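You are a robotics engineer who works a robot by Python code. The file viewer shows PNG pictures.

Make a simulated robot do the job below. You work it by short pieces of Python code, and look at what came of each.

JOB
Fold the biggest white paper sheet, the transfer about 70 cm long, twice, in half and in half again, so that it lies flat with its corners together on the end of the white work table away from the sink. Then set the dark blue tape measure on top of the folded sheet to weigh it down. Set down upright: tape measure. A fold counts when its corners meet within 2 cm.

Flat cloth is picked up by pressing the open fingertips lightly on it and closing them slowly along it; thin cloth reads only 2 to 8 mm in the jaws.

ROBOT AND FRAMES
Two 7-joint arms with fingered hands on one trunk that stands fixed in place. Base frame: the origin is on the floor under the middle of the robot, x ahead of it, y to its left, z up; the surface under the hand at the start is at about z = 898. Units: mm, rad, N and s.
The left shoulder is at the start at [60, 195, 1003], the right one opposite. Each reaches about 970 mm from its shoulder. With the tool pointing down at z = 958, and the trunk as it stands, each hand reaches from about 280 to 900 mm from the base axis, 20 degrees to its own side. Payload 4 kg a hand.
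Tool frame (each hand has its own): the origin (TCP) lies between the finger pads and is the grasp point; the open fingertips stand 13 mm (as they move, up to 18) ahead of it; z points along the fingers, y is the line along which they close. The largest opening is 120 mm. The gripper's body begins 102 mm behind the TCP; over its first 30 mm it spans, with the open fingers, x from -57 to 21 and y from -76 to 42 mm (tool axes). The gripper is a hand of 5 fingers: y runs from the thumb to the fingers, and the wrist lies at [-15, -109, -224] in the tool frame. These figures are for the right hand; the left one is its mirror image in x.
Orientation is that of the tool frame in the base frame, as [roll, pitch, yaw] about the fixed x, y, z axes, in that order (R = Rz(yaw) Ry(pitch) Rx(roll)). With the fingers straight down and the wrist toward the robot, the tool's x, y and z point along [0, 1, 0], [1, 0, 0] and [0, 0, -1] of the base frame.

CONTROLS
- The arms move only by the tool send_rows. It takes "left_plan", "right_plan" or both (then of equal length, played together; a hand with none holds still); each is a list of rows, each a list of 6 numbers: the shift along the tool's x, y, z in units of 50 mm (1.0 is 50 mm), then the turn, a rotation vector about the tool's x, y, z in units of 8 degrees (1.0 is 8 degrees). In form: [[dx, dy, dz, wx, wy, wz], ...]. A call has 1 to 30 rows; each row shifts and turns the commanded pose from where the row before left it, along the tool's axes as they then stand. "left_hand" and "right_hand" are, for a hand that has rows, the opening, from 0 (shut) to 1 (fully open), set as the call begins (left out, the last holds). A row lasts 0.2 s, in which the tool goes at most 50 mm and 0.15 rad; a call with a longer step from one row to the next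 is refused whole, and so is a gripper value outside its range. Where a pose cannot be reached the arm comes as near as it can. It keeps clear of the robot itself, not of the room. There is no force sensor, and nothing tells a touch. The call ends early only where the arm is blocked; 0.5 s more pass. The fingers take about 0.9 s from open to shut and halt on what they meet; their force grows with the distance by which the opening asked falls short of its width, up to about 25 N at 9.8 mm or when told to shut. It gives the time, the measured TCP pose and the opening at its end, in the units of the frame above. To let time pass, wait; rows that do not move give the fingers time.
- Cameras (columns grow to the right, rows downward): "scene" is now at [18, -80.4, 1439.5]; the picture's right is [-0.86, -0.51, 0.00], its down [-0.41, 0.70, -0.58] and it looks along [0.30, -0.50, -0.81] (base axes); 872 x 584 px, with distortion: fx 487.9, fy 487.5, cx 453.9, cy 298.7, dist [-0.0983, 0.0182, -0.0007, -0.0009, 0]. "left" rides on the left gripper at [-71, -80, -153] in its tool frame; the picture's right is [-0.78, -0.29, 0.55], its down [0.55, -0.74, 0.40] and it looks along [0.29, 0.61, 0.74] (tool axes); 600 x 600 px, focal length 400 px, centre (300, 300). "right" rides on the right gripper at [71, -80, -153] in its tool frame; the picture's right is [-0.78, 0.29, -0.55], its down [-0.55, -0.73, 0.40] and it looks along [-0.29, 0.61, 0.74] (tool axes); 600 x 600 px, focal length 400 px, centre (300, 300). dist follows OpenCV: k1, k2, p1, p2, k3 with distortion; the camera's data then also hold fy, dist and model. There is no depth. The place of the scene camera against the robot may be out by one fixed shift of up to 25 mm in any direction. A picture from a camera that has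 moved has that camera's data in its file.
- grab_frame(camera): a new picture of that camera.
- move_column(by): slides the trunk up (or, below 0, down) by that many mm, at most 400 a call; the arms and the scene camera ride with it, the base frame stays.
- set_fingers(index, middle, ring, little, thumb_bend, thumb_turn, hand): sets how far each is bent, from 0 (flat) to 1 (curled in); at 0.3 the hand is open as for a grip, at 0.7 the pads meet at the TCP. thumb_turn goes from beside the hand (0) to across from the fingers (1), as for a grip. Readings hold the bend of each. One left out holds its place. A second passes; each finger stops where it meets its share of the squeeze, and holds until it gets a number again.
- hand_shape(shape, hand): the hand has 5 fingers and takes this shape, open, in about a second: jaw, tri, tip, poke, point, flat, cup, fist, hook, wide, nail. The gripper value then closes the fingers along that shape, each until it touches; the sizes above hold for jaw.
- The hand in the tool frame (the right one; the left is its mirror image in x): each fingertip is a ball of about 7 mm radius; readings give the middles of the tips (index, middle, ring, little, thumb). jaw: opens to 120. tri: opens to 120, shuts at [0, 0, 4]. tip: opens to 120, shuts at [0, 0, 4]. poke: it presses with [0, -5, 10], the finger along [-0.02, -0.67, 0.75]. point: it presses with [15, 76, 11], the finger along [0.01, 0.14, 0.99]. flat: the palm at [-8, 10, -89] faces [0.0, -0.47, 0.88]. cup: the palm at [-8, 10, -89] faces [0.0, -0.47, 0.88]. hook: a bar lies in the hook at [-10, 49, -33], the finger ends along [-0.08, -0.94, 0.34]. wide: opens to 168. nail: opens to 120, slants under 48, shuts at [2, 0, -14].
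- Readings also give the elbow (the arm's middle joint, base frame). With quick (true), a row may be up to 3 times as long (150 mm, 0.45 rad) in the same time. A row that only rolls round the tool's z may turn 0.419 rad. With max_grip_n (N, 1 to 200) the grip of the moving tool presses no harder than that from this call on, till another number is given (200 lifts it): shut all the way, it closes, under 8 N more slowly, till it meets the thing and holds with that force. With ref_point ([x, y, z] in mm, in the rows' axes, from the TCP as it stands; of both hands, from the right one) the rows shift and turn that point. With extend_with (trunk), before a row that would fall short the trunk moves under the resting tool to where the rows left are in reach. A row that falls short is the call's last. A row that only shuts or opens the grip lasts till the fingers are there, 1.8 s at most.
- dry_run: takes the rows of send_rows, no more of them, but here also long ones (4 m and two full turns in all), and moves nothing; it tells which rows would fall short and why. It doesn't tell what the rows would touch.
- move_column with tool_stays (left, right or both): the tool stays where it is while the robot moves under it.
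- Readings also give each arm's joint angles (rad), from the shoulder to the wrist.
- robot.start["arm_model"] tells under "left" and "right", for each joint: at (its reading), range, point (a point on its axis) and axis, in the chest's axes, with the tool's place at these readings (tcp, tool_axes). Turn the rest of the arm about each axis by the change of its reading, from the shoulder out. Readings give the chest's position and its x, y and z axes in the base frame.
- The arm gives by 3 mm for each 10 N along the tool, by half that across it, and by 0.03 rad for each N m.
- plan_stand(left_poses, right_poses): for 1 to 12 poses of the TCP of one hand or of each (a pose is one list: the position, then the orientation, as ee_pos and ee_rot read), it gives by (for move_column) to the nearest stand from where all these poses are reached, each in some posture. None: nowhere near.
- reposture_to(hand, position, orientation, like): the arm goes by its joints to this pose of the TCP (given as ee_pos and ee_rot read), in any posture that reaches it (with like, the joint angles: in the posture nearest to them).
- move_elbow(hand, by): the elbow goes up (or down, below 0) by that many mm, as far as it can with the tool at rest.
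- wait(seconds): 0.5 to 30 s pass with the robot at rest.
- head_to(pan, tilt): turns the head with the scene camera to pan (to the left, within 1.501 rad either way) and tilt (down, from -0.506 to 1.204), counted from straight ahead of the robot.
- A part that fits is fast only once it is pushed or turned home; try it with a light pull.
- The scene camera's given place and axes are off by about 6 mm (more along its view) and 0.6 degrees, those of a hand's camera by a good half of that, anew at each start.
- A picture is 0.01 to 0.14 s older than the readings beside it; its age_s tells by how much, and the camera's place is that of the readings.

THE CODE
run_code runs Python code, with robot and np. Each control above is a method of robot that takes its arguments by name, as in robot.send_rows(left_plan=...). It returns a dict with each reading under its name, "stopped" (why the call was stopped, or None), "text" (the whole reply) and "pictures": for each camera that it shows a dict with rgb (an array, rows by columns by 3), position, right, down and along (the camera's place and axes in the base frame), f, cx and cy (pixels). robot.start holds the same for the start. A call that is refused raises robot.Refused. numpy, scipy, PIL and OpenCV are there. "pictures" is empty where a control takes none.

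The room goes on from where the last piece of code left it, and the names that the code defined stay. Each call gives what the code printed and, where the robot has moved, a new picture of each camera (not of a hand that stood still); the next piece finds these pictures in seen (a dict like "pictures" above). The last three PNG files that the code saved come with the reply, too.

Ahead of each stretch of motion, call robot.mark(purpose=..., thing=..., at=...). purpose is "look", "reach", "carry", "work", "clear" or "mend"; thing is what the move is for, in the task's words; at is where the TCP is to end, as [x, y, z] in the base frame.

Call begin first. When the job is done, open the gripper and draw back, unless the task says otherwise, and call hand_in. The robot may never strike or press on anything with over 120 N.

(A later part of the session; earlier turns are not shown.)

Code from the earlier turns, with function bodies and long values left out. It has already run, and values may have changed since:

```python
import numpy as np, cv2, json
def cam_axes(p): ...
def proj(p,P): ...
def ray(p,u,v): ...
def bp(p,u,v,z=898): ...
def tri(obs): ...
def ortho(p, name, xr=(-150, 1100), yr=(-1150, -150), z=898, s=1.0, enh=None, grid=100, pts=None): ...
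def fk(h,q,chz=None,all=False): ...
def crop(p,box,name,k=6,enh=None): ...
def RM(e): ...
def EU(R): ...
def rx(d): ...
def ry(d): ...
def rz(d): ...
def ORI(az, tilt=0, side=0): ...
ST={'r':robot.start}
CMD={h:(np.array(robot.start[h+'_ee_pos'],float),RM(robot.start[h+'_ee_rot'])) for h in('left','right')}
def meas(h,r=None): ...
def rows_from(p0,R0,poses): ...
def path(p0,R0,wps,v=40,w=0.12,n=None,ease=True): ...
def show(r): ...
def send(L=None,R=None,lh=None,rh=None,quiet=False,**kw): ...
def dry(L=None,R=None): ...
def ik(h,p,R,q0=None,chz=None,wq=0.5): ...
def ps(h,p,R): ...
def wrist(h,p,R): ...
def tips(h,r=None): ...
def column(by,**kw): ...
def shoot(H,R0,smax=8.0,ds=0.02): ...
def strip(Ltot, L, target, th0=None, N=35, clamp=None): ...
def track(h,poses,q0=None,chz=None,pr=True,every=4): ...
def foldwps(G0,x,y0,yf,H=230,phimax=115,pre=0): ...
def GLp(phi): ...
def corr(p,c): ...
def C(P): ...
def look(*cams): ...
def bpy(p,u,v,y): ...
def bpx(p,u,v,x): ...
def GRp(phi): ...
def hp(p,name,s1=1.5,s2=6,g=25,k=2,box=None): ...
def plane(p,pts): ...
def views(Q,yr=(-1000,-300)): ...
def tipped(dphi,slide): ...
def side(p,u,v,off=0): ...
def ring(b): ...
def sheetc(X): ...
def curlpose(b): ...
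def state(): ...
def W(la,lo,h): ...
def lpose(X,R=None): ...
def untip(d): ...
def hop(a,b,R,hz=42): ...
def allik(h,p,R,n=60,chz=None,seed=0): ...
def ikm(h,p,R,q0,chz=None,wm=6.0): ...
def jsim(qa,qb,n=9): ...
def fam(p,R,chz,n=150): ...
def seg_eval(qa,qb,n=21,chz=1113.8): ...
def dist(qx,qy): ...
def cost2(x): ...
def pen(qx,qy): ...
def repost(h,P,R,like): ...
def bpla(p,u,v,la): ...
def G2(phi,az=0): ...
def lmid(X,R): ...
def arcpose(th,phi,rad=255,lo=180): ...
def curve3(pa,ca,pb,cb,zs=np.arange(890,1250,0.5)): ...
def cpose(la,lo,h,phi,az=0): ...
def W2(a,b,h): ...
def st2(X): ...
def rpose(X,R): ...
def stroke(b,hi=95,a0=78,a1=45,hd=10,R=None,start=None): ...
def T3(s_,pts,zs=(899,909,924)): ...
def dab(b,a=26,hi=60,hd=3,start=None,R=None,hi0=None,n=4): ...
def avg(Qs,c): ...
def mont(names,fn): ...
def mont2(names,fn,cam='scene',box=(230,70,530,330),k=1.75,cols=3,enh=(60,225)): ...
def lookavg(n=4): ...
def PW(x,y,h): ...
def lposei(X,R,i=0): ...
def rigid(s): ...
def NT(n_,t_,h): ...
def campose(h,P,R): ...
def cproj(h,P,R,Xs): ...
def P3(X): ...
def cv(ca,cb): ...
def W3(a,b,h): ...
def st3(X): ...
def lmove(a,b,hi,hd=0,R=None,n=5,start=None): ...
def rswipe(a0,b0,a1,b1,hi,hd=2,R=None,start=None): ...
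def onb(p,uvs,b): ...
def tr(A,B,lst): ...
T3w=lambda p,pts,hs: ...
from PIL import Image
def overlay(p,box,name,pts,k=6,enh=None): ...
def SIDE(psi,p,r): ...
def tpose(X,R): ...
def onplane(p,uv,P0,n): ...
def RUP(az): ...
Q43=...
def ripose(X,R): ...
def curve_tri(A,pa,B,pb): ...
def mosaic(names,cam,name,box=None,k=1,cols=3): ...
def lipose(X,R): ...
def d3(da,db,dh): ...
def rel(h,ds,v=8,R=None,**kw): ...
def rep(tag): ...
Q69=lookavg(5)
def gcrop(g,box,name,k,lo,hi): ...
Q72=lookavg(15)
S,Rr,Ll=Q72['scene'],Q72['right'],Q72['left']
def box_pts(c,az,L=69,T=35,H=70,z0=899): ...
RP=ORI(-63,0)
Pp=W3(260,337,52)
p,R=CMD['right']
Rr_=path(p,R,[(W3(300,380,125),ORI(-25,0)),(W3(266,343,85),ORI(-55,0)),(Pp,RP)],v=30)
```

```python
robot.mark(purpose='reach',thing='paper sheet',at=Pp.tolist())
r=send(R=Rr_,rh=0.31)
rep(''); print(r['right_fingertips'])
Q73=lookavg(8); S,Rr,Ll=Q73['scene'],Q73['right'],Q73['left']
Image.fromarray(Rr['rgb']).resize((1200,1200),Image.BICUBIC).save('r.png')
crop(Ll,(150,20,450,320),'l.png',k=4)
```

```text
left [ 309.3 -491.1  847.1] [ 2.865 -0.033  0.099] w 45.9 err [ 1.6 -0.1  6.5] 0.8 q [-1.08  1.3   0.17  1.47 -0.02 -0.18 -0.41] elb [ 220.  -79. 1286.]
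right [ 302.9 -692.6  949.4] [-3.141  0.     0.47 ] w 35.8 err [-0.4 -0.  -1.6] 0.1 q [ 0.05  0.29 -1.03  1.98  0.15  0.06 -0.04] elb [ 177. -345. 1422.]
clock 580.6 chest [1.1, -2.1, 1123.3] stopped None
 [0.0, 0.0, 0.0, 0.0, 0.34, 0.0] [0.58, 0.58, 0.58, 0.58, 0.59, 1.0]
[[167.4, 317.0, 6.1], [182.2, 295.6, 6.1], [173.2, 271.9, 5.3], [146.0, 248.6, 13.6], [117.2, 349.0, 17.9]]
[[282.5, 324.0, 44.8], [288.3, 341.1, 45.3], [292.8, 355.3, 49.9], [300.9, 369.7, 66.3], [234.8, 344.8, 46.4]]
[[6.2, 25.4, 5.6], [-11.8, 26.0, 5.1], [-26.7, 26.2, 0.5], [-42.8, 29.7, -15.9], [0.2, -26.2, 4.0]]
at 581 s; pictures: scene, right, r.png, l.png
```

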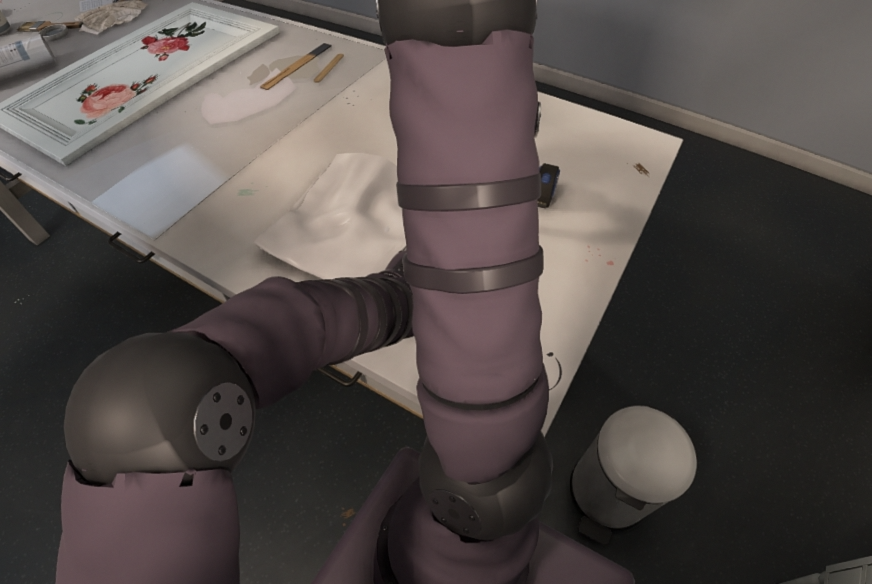

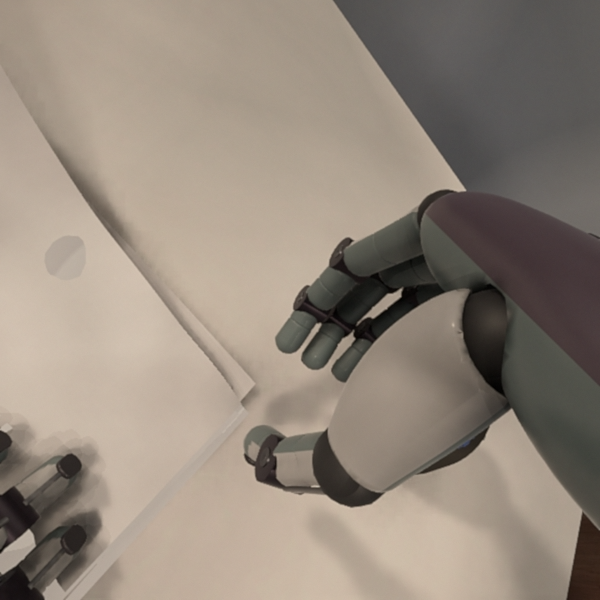

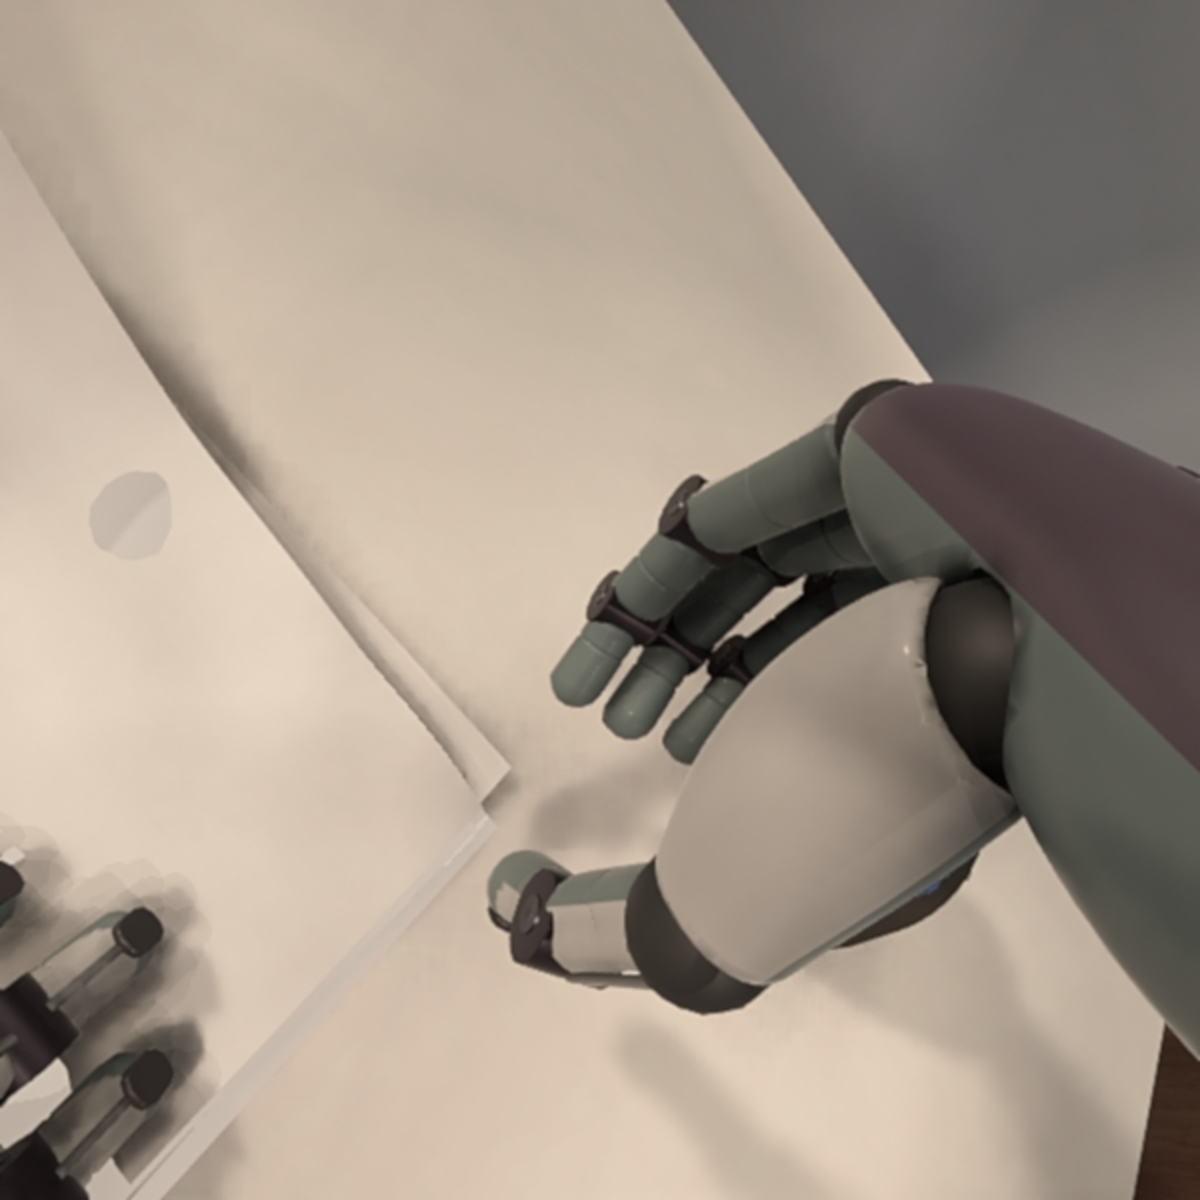

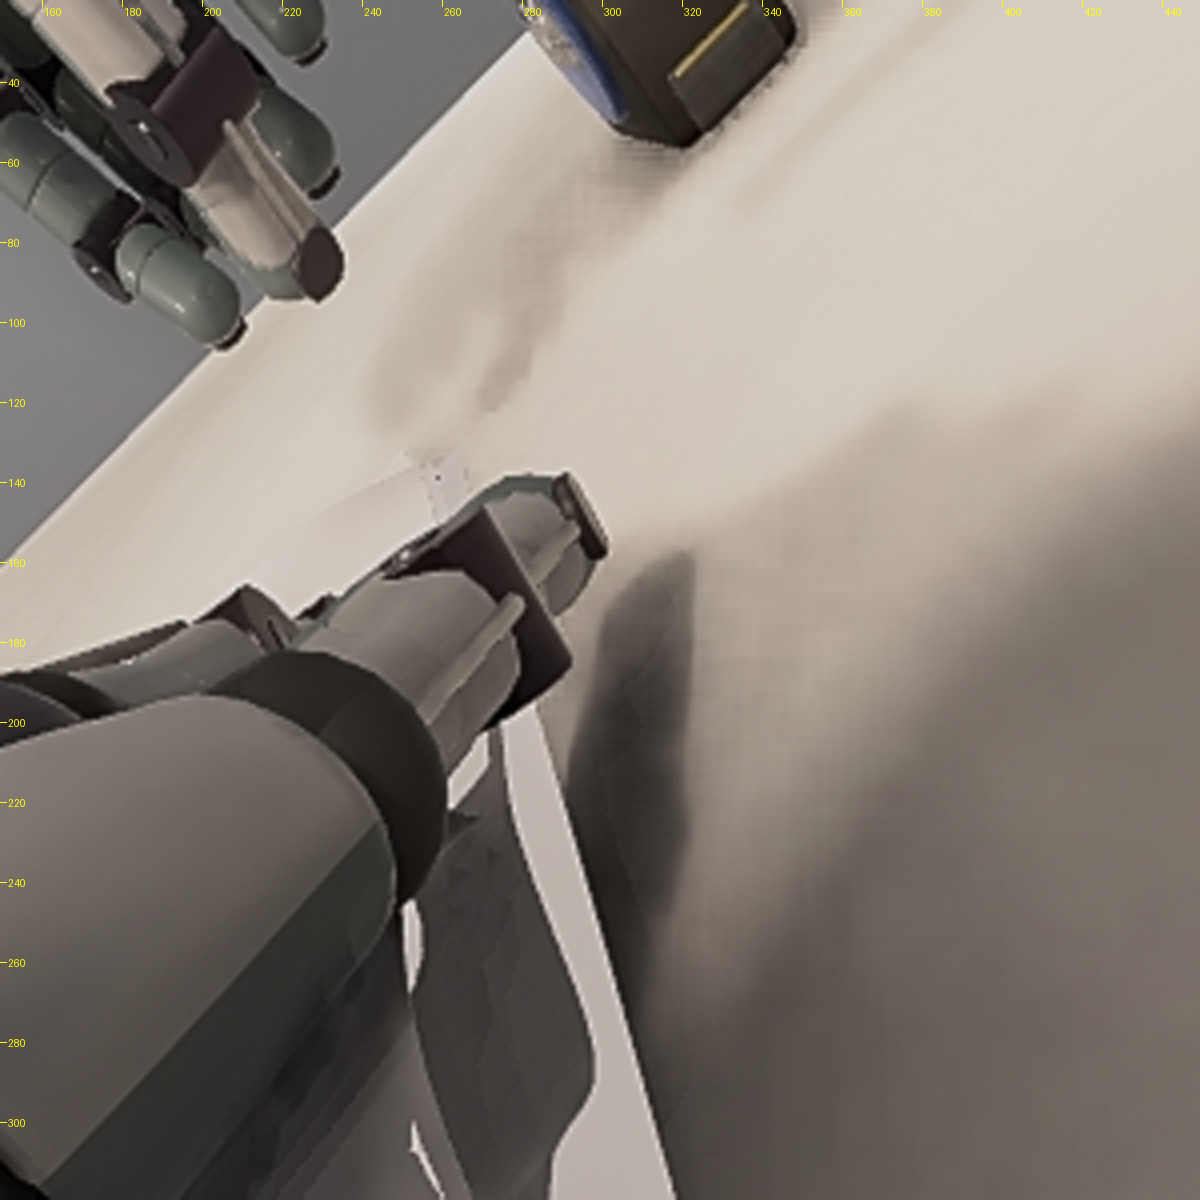

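```python
Q73=lookavg(15); S,Rr,Ll=Q73['scene'],Q73['right'],Q73['left']
tt=tips('right'); land=[(n,np.r_[t[:2],900.5]) for n,t in zip('imrlt',tt) if n in 'imt']
overlay(Rr,(190,350,290,460),'r.png',land+[(n,t) for n,t in zip('IMRLT',tt)],k=11,enh=(130,220))
```

```text
at 581 s; pictures: r.png
```

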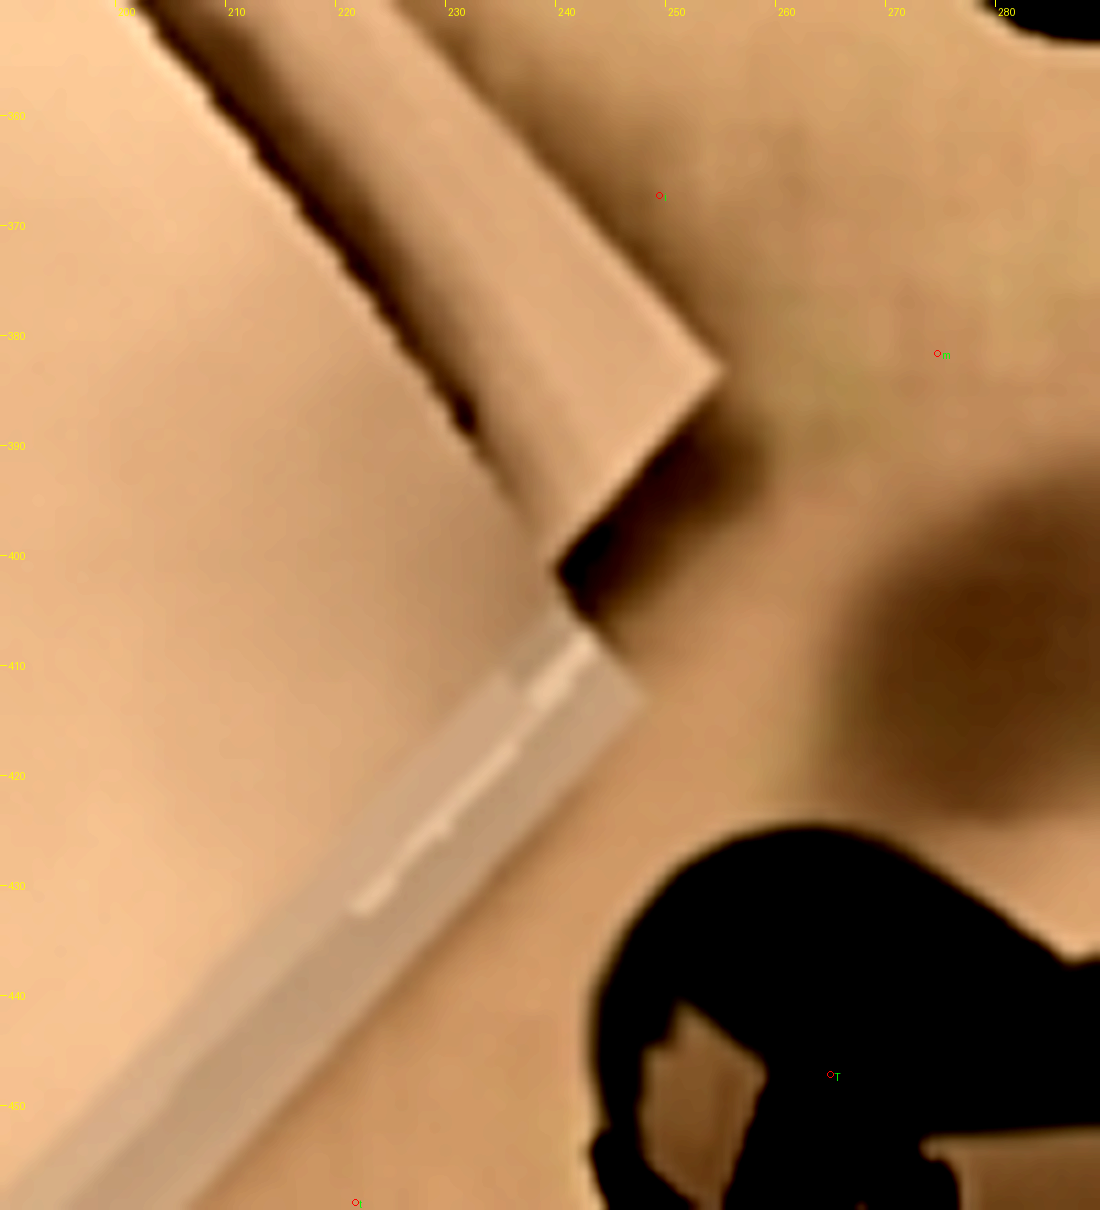

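```python
A=Q72['right']
tr(A,Rr,[('B1c',(155,288.5),(248.5,413)),('T1c',(176.5,288),(255.5,383)),('T2c',(152.5,278.5),(238,414)),('B2c',(161,281),(240.5,404))])
T3w(Rr,[('B1c',(248.5,413)),('T1c',(255.5,383)),('B1e',(207,458.5)),('B1e',(225,439)),('T2e',(221,432)),('T2e',(197,458)),('B2e',(191,456)),('T1o',(238,364))],[0,2,4,6,8])
```

```text
B1c [ 2.623e+02  3.415e+02 -3.000e-01] [[1.3, -0.0], [-0.5, 1.8]]
T1c [275.8 332.8   3.8] [[1.5, -0.1], [-0.5, 2.0]]
T2c [256.4 336.7   2.4] [[1.1, -0.0], [-0.4, 1.6]]
B2c [262.3 334.2   1.4] [[0.5, -0.0], [-0.2, 0.7]]
B1c [[263.0, 341.0, 0.0], [262.0, 340.0, 2.0], [261.0, 340.0, 4.0], [260.0, 340.0, 6.0], [259.0, 339.0, 8.0]]
T1c [[279.0, 333.0, 0.0], [278.0, 333.0, 2.0], [277.0, 332.0, 4.0], [276.0, 332.0, 6.0], [274.0, 332.0, 8.0]]
B1e [[230.0, 339.0, 0.0], [230.0, 339.0, 2.0], [229.0, 338.0, 4.0], [228.0, 338.0, 6.0], [228.0, 337.0, 8.0]]
B1e [[244.0, 340.0, 0.0], [243.0, 340.0, 2.0], [242.0, 339.0, 4.0], [241.0, 339.0, 6.0], [240.0, 338.0, 8.0]]
T2e [[245.0, 336.0, 0.0], [244.0, 336.0, 2.0], [243.0, 335.0, 4.0], [242.0, 335.0, 6.0], [241.0, 334.0, 8.0]]
T2e [[227.0, 335.0, 0.0], [226.0, 335.0, 2.0], [226.0, 334.0, 4.0], [225.0, 334.0, 6.0], [224.0, 333.0, 8.0]]
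B2e [[226.0, 332.0, 0.0], [225.0, 332.0, 2.0], [224.0, 331.0, 4.0], [224.0, 331.0, 6.0], [223.0, 331.0, 8.0]]
T1o [[279.0, 318.0, 0.0], [278.0, 318.0, 2.0], [277.0, 318.0, 4.0], [276.0, 317.0, 6.0], [275.0, 317.0, 8.0]]
at 581 s; pictures: none, as the robot has not moved
```

```python
Rr_=rel('right',[(2.3,-5.2,-22),(2.5,-5.3,-38.5)],v=8)
robot.mark(purpose='reach',thing='paper sheet',at=Rr_[-1][0].tolist())
r=send(R=Rr_)
rep(''); print(r['right_fingertips'])
Q74=lookavg(8); S,Rr,Ll=Q74['scene'],Q74['right'],Q74['left']
crop(Rr,(190,300,350,500),'r.png',k=6,enh=(40,225))
crop(Ll,(180,60,380,260),'l.png',k=5)
```

```text
left [ 309.4 -491.1  847.1] [ 2.865 -0.033  0.099] w 45.9 err [ 1.7 -0.1  6.5] 0.8 q [-1.08  1.3   0.17  1.47 -0.02 -0.18 -0.41] elb [ 220.  -79. 1286.]
right [ 308.6 -694.5  911.6] [-3.141  0.     0.472] w 35.8 err [-0.3 -0.4 -0.9] 0.1 q [ 0.27  0.35 -0.82  1.98  0.16 -0.02 -0.04] elb [ 192. -367. 1404.]
clock 582.3 chest [1.2, -2.1, 1123.3] stopped None
 [0.0, 0.0, 0.0, 0.0, 0.34, 0.0] [0.58, 0.58, 0.58, 0.58, 0.59, 1.0]
[[167.5, 316.9, 6.1], [183.1, 296.9, 6.1], [173.2, 271.8, 5.3], [146.0, 248.5, 13.6], [117.3, 348.9, 17.9]]
[[285.3, 318.7, 7.0], [291.1, 335.7, 7.5], [295.7, 349.9, 12.1], [303.8, 364.3, 28.5], [237.7, 339.6, 8.6]]
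[[6.2, 25.4, 5.6], [-11.8, 26.0, 5.1], [-26.7, 26.2, 0.5], [-42.8, 29.7, -15.9], [0.2, -26.2, 4.0]]
at 582 s; pictures: scene, right, r.png, l.png
```

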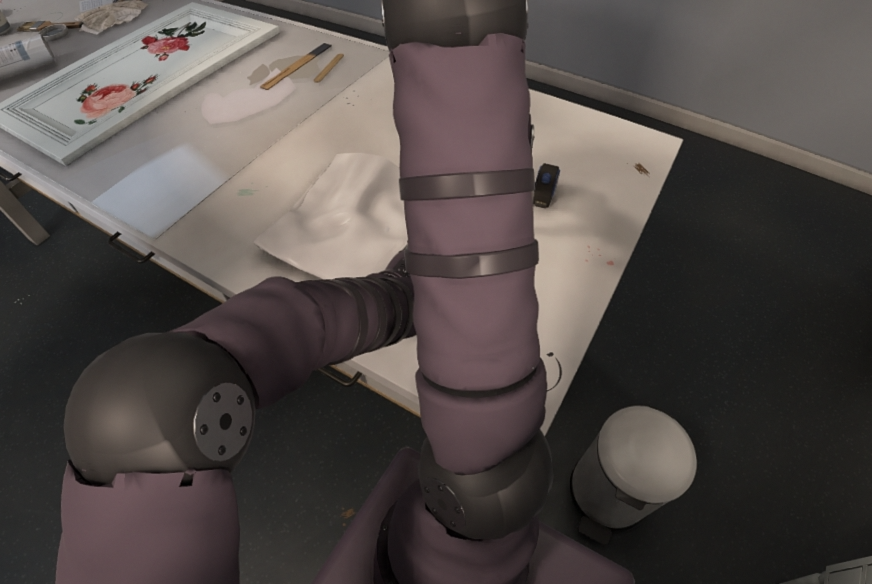

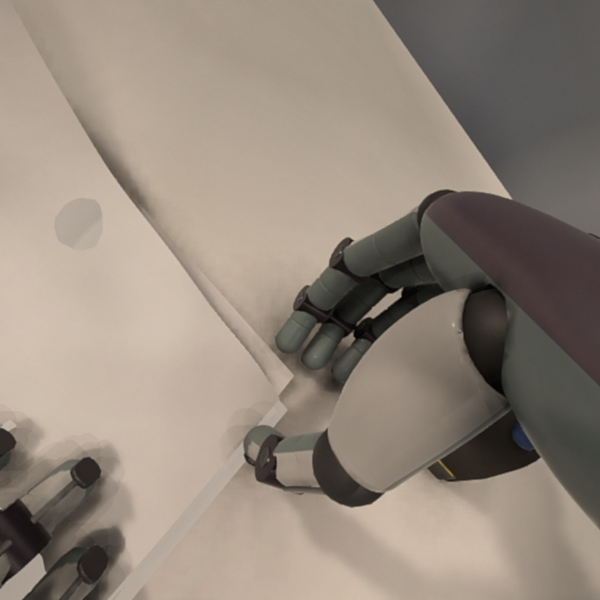

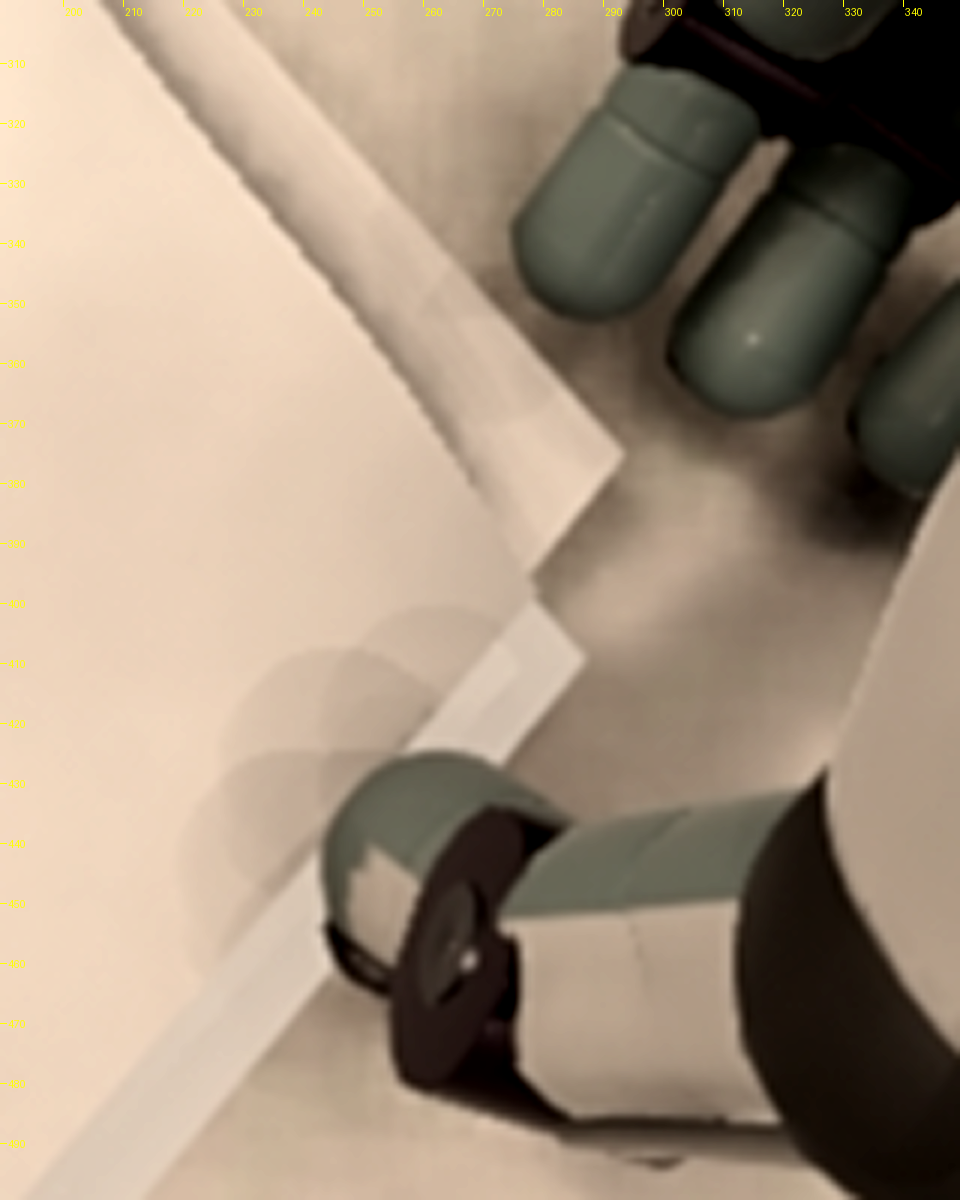

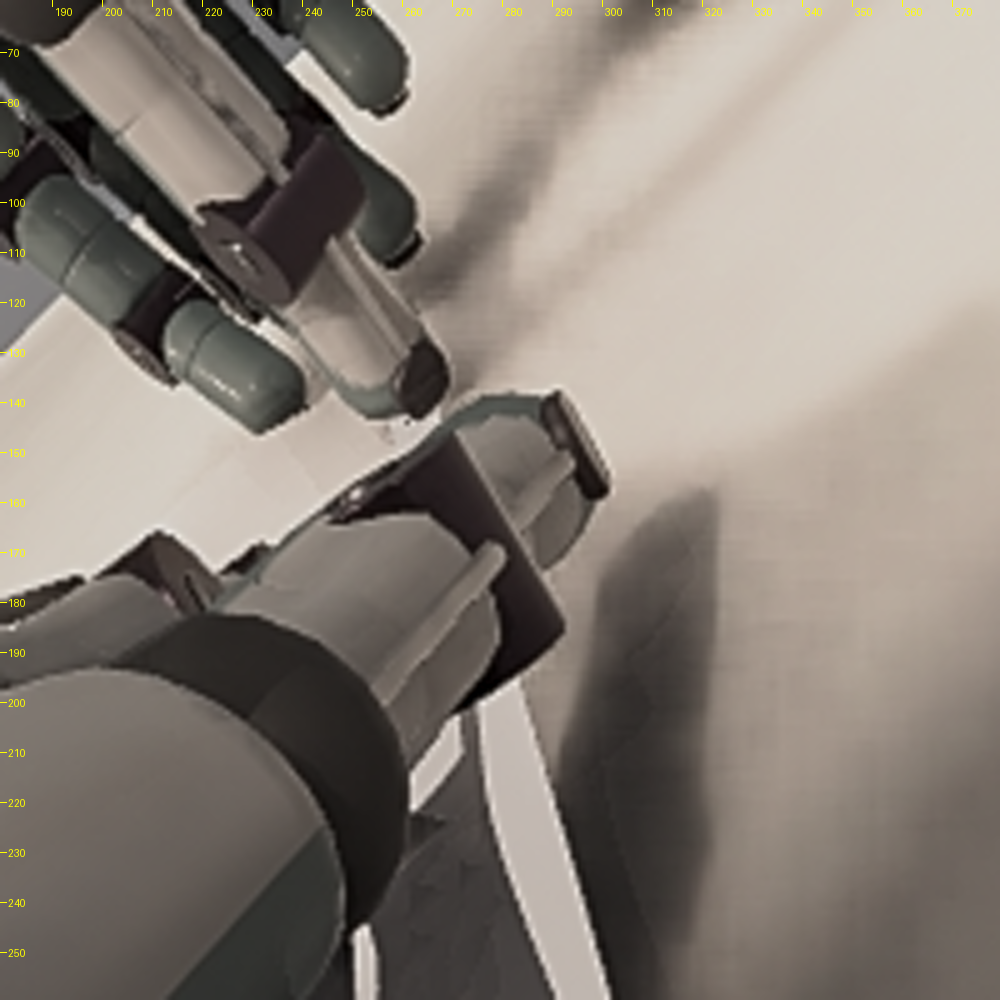

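```python
p,R=CMD['right']; tT=np.array(ST['r']['right_fingertips'][4]); X=p+R@tT; R2=ORI(-63,1.5)
Rr_=path(p,R,[(X+d3(0,0,-3.2)-R2@tT,R2)],n=3)
robot.mark(purpose='work',thing='paper sheet',at=Rr_[-1][0].tolist())
r=send(R=Rr_)
rep(''); print(r['right_fingertips'])
Q75=lookavg(6); S,Rr,Ll=Q75['scene'],Q75['right'],Q75['left']
crop(Rr,(190,300,350,500),'r.png',k=6,enh=(40,225))
crop(Ll,(180,60,380,260),'l.png',k=5)
```

```text
left [ 309.3 -491.   847.1] [ 2.867 -0.033  0.099] w 45.9 err [ 1.6 -0.   6.5] 0.7 q [-1.08  1.3   0.17  1.47 -0.02 -0.18 -0.41] elb [ 220.  -79. 1286.]
right [ 308.8 -695.7  911.3] [ 3.12e+00 -2.00e-03  4.71e-01] w 38.2 err [-0.1 -1.7  1.3] 0.3 q [ 0.28  0.34 -0.8   1.99  0.17 -0.06 -0.05] elb [ 189. -366. 1409.]
clock 583.5 chest [1.0, -1.8, 1123.3] stopped None
 [0.0, 0.0, 0.0, 0.0, 0.34, 0.0] [0.58, 0.58, 0.58, 0.58, 0.56, 1.0]
[[167.5, 316.9, 5.9], [183.3, 296.2, 5.1], [173.2, 271.9, 5.1], [146.0, 248.5, 13.5], [117.3, 349.0, 17.8]]
[[286.6, 318.7, 7.3], [292.5, 335.7, 7.7], [296.9, 350.0, 12.3], [304.6, 364.5, 28.8], [238.7, 339.8, 8.9]]
[[6.2, 25.4, 5.6], [-11.8, 26.0, 5.1], [-26.7, 26.2, 0.5], [-42.8, 29.7, -15.9], [0.0, -26.6, 2.8]]
at 583 s; pictures: scene, r.png, l.png
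```

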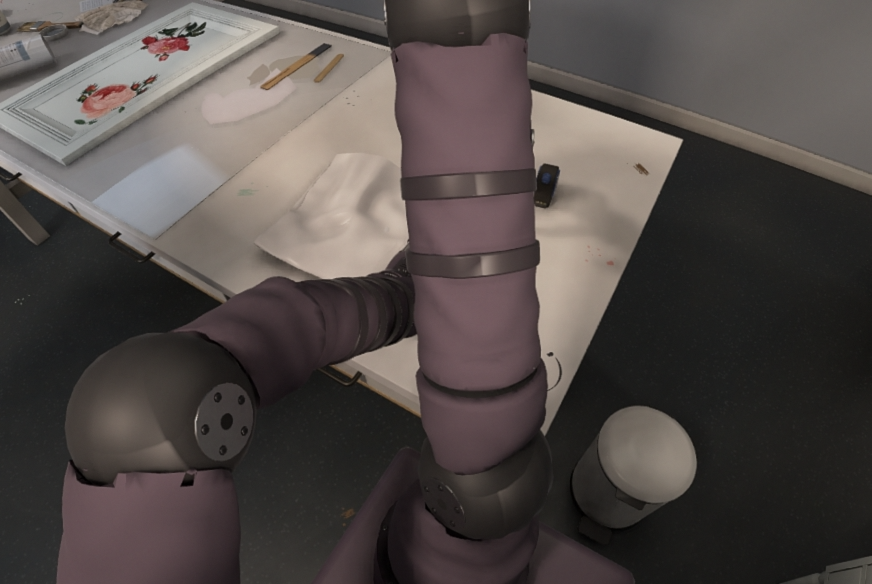

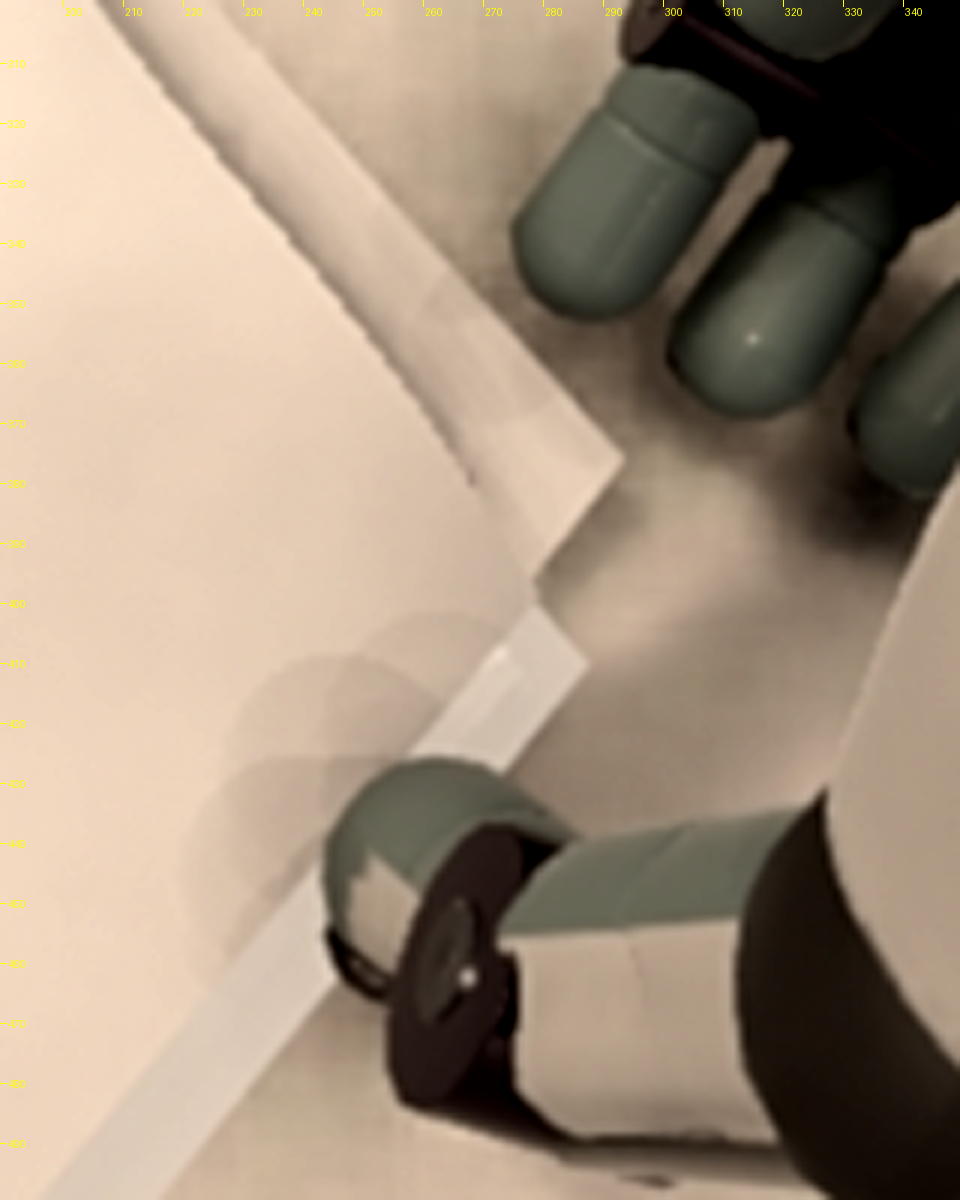

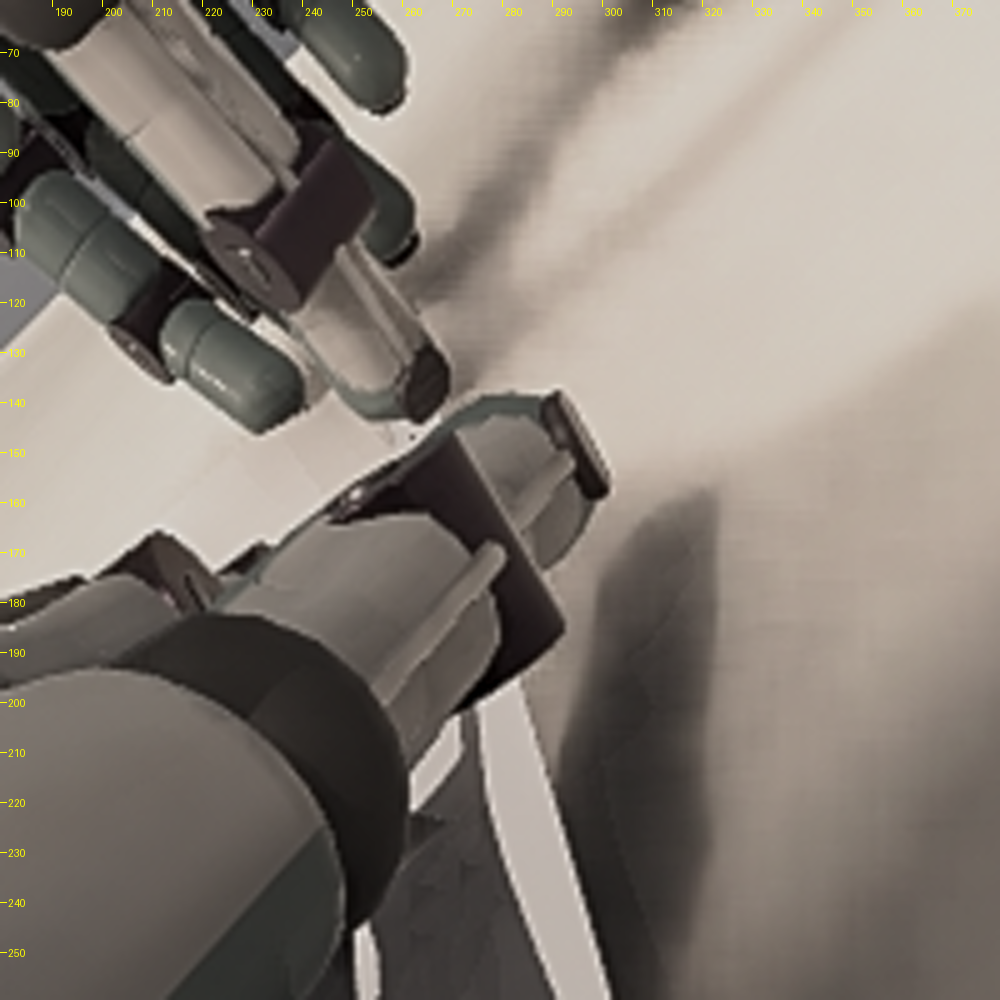

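```python
L=rel('left',[(0,0,9)],n=3)
robot.mark(purpose='work',thing='paper sheet',at=L[-1][0].tolist())
r=send(L=L,quiet=True)
r=robot.set_fingers(index=0.665,hand='right'); ST['r']=r
rep(''); print(r['right_fingertips'])
Q76=lookavg(6); S,Rr,Ll=Q76['scene'],Q76['right'],Q76['left']
crop(Rr,(190,300,350,500),'r.png',k=6,enh=(40,225))
crop(Ll,(180,60,480,460),'l.png',k=3)
Image.fromarray(Rr['rgb']).resize((1200,1200),Image.BICUBIC).save('r2.png')
```

```text
[0.0, 0.0, 0.0, 0.0, 0.34, 0.0] [0.65, 0.58, 0.58, 0.58, 0.58, 1.0]
[[168.7, 315.8, 11.0], [182.4, 294.6, 9.1], [171.9, 271.0, 11.6], [147.2, 247.4, 20.3], [118.5, 347.8, 25.1]]
[[275.4, 321.3, 8.6], [292.3, 335.0, 8.6], [296.7, 349.3, 13.1], [304.3, 363.9, 29.6], [238.3, 338.7, 8.9]]
[[6.2, 13.8, 4.9], [-11.8, 26.0, 5.1], [-26.7, 26.2, 0.5], [-42.8, 29.7, -15.9], [0.2, -26.8, 3.5]]
at 585 s; pictures: scene, right, left, r.png, l.png, r2.png
```

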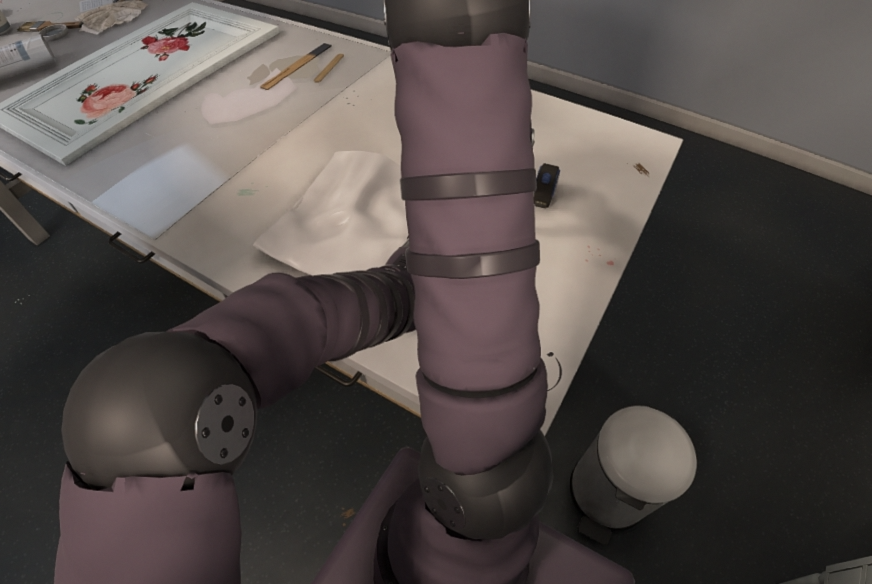

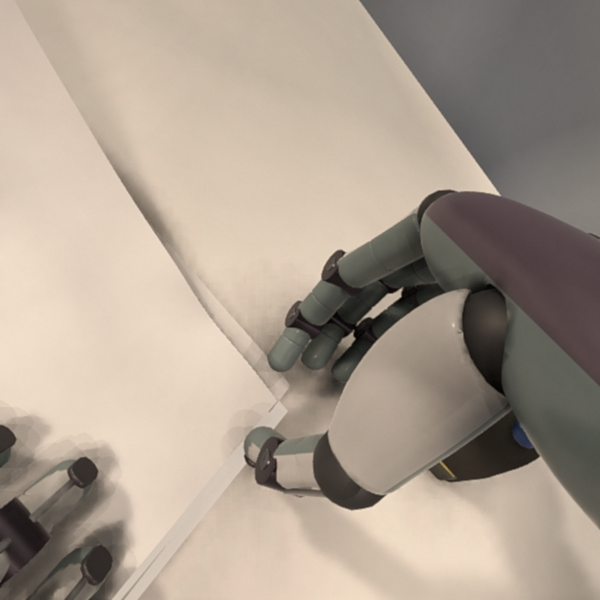

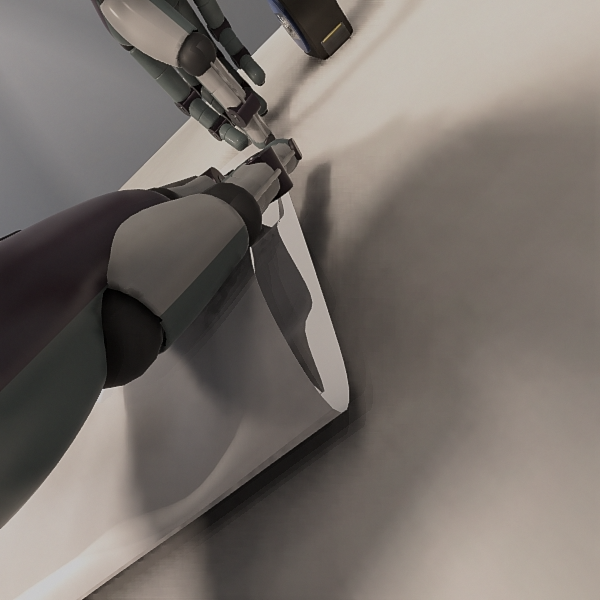

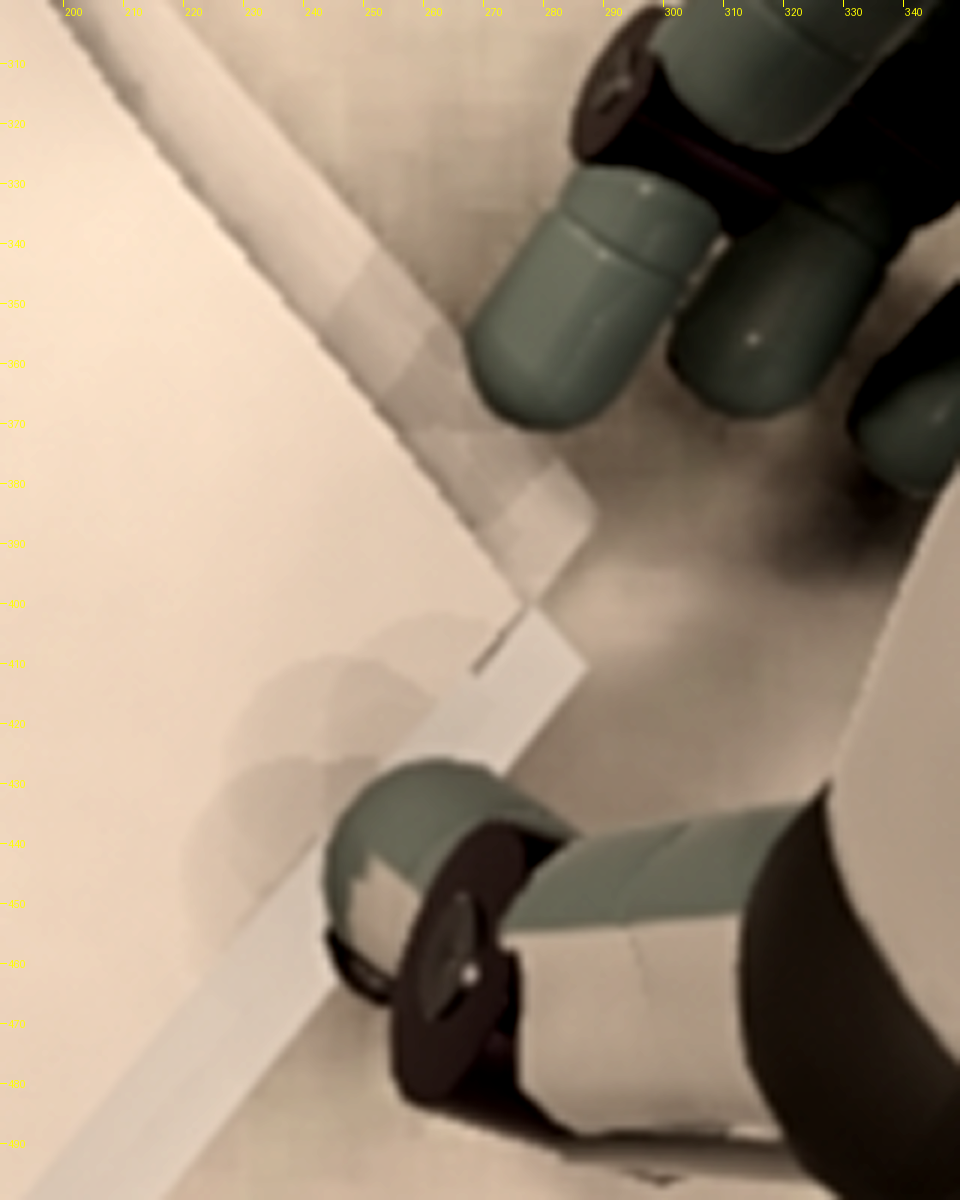

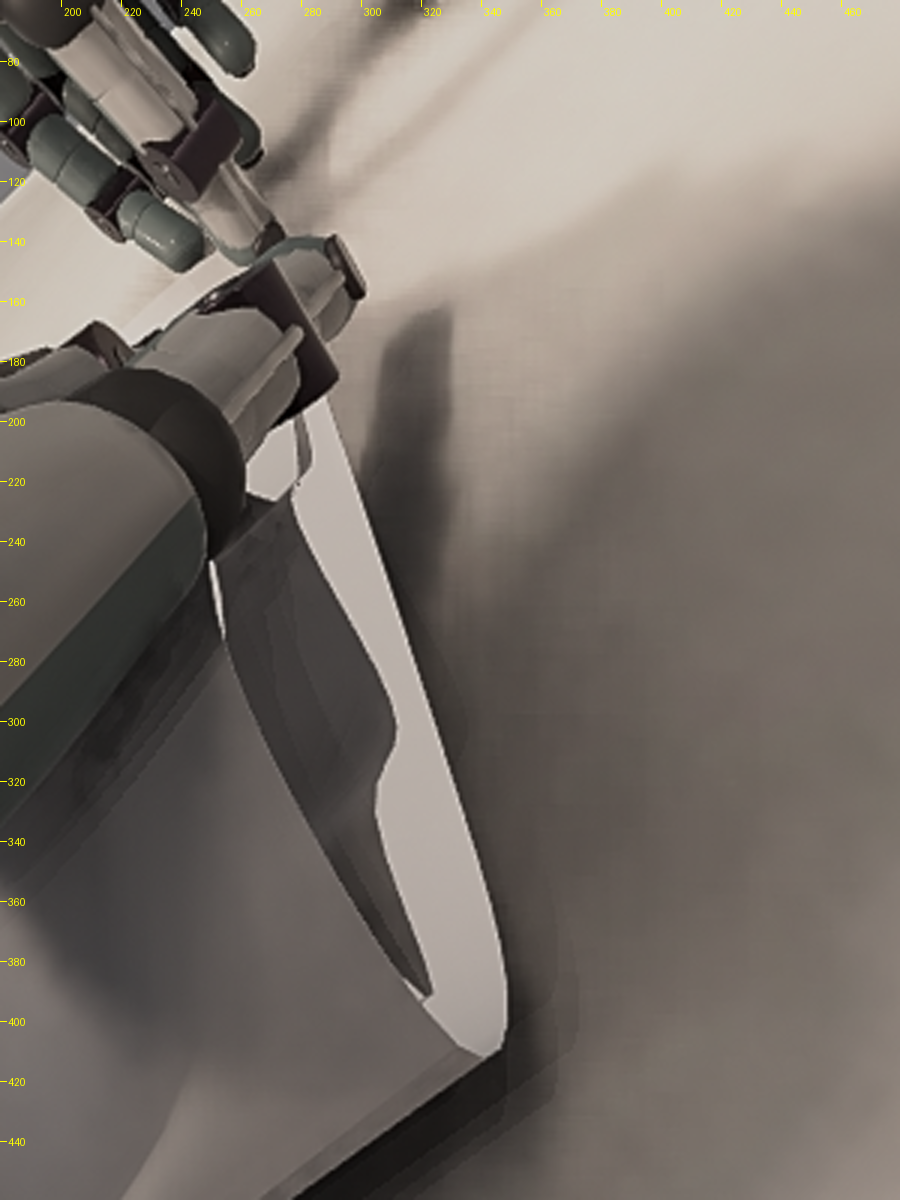

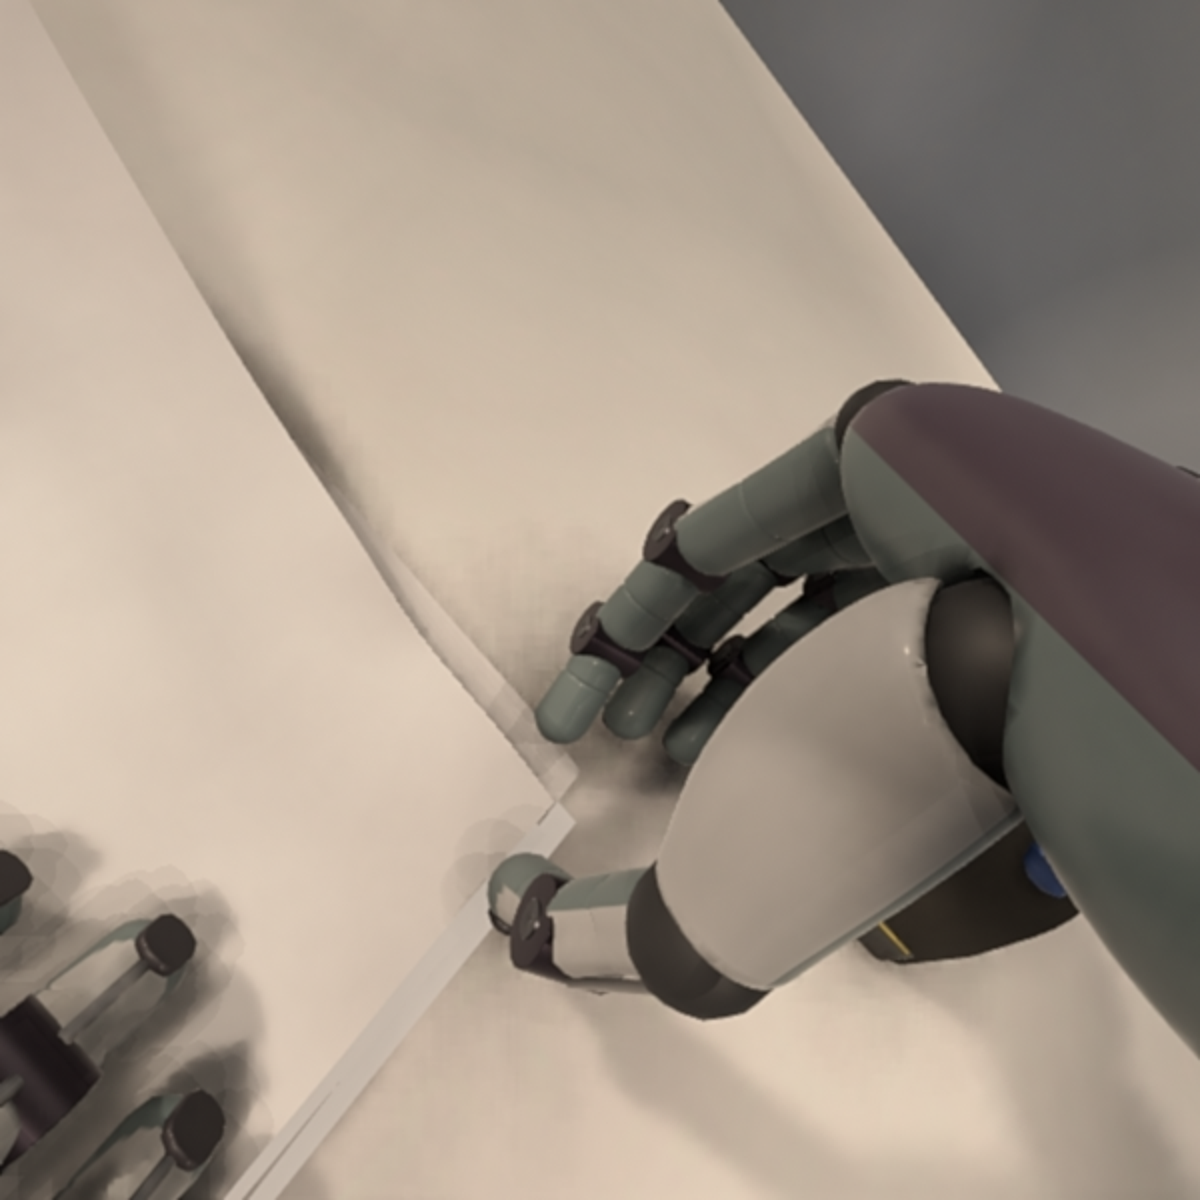

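```python
Q76=lookavg(25); S,Rr,Ll=Q76['scene'],Q76['right'],Q76['left']
def gr(Q,box,name,k,c,lo,hi):
    g=Q['rgb'].astype(float).mean(2); m=np.median(g[c[1]-1:c[1]+2,c[0]-1:c[0]+2]); gcrop(g,box,name,k,m+lo,m+hi)
gr(Rr,(240,365,305,440),'r.png',14,(279,412),-25,18)
gr(Q75['right'],(240,365,305,440),'r2.png',14,(279,412),-25,18)
```

```text
at 585 s; pictures: r.png, r2.png
```

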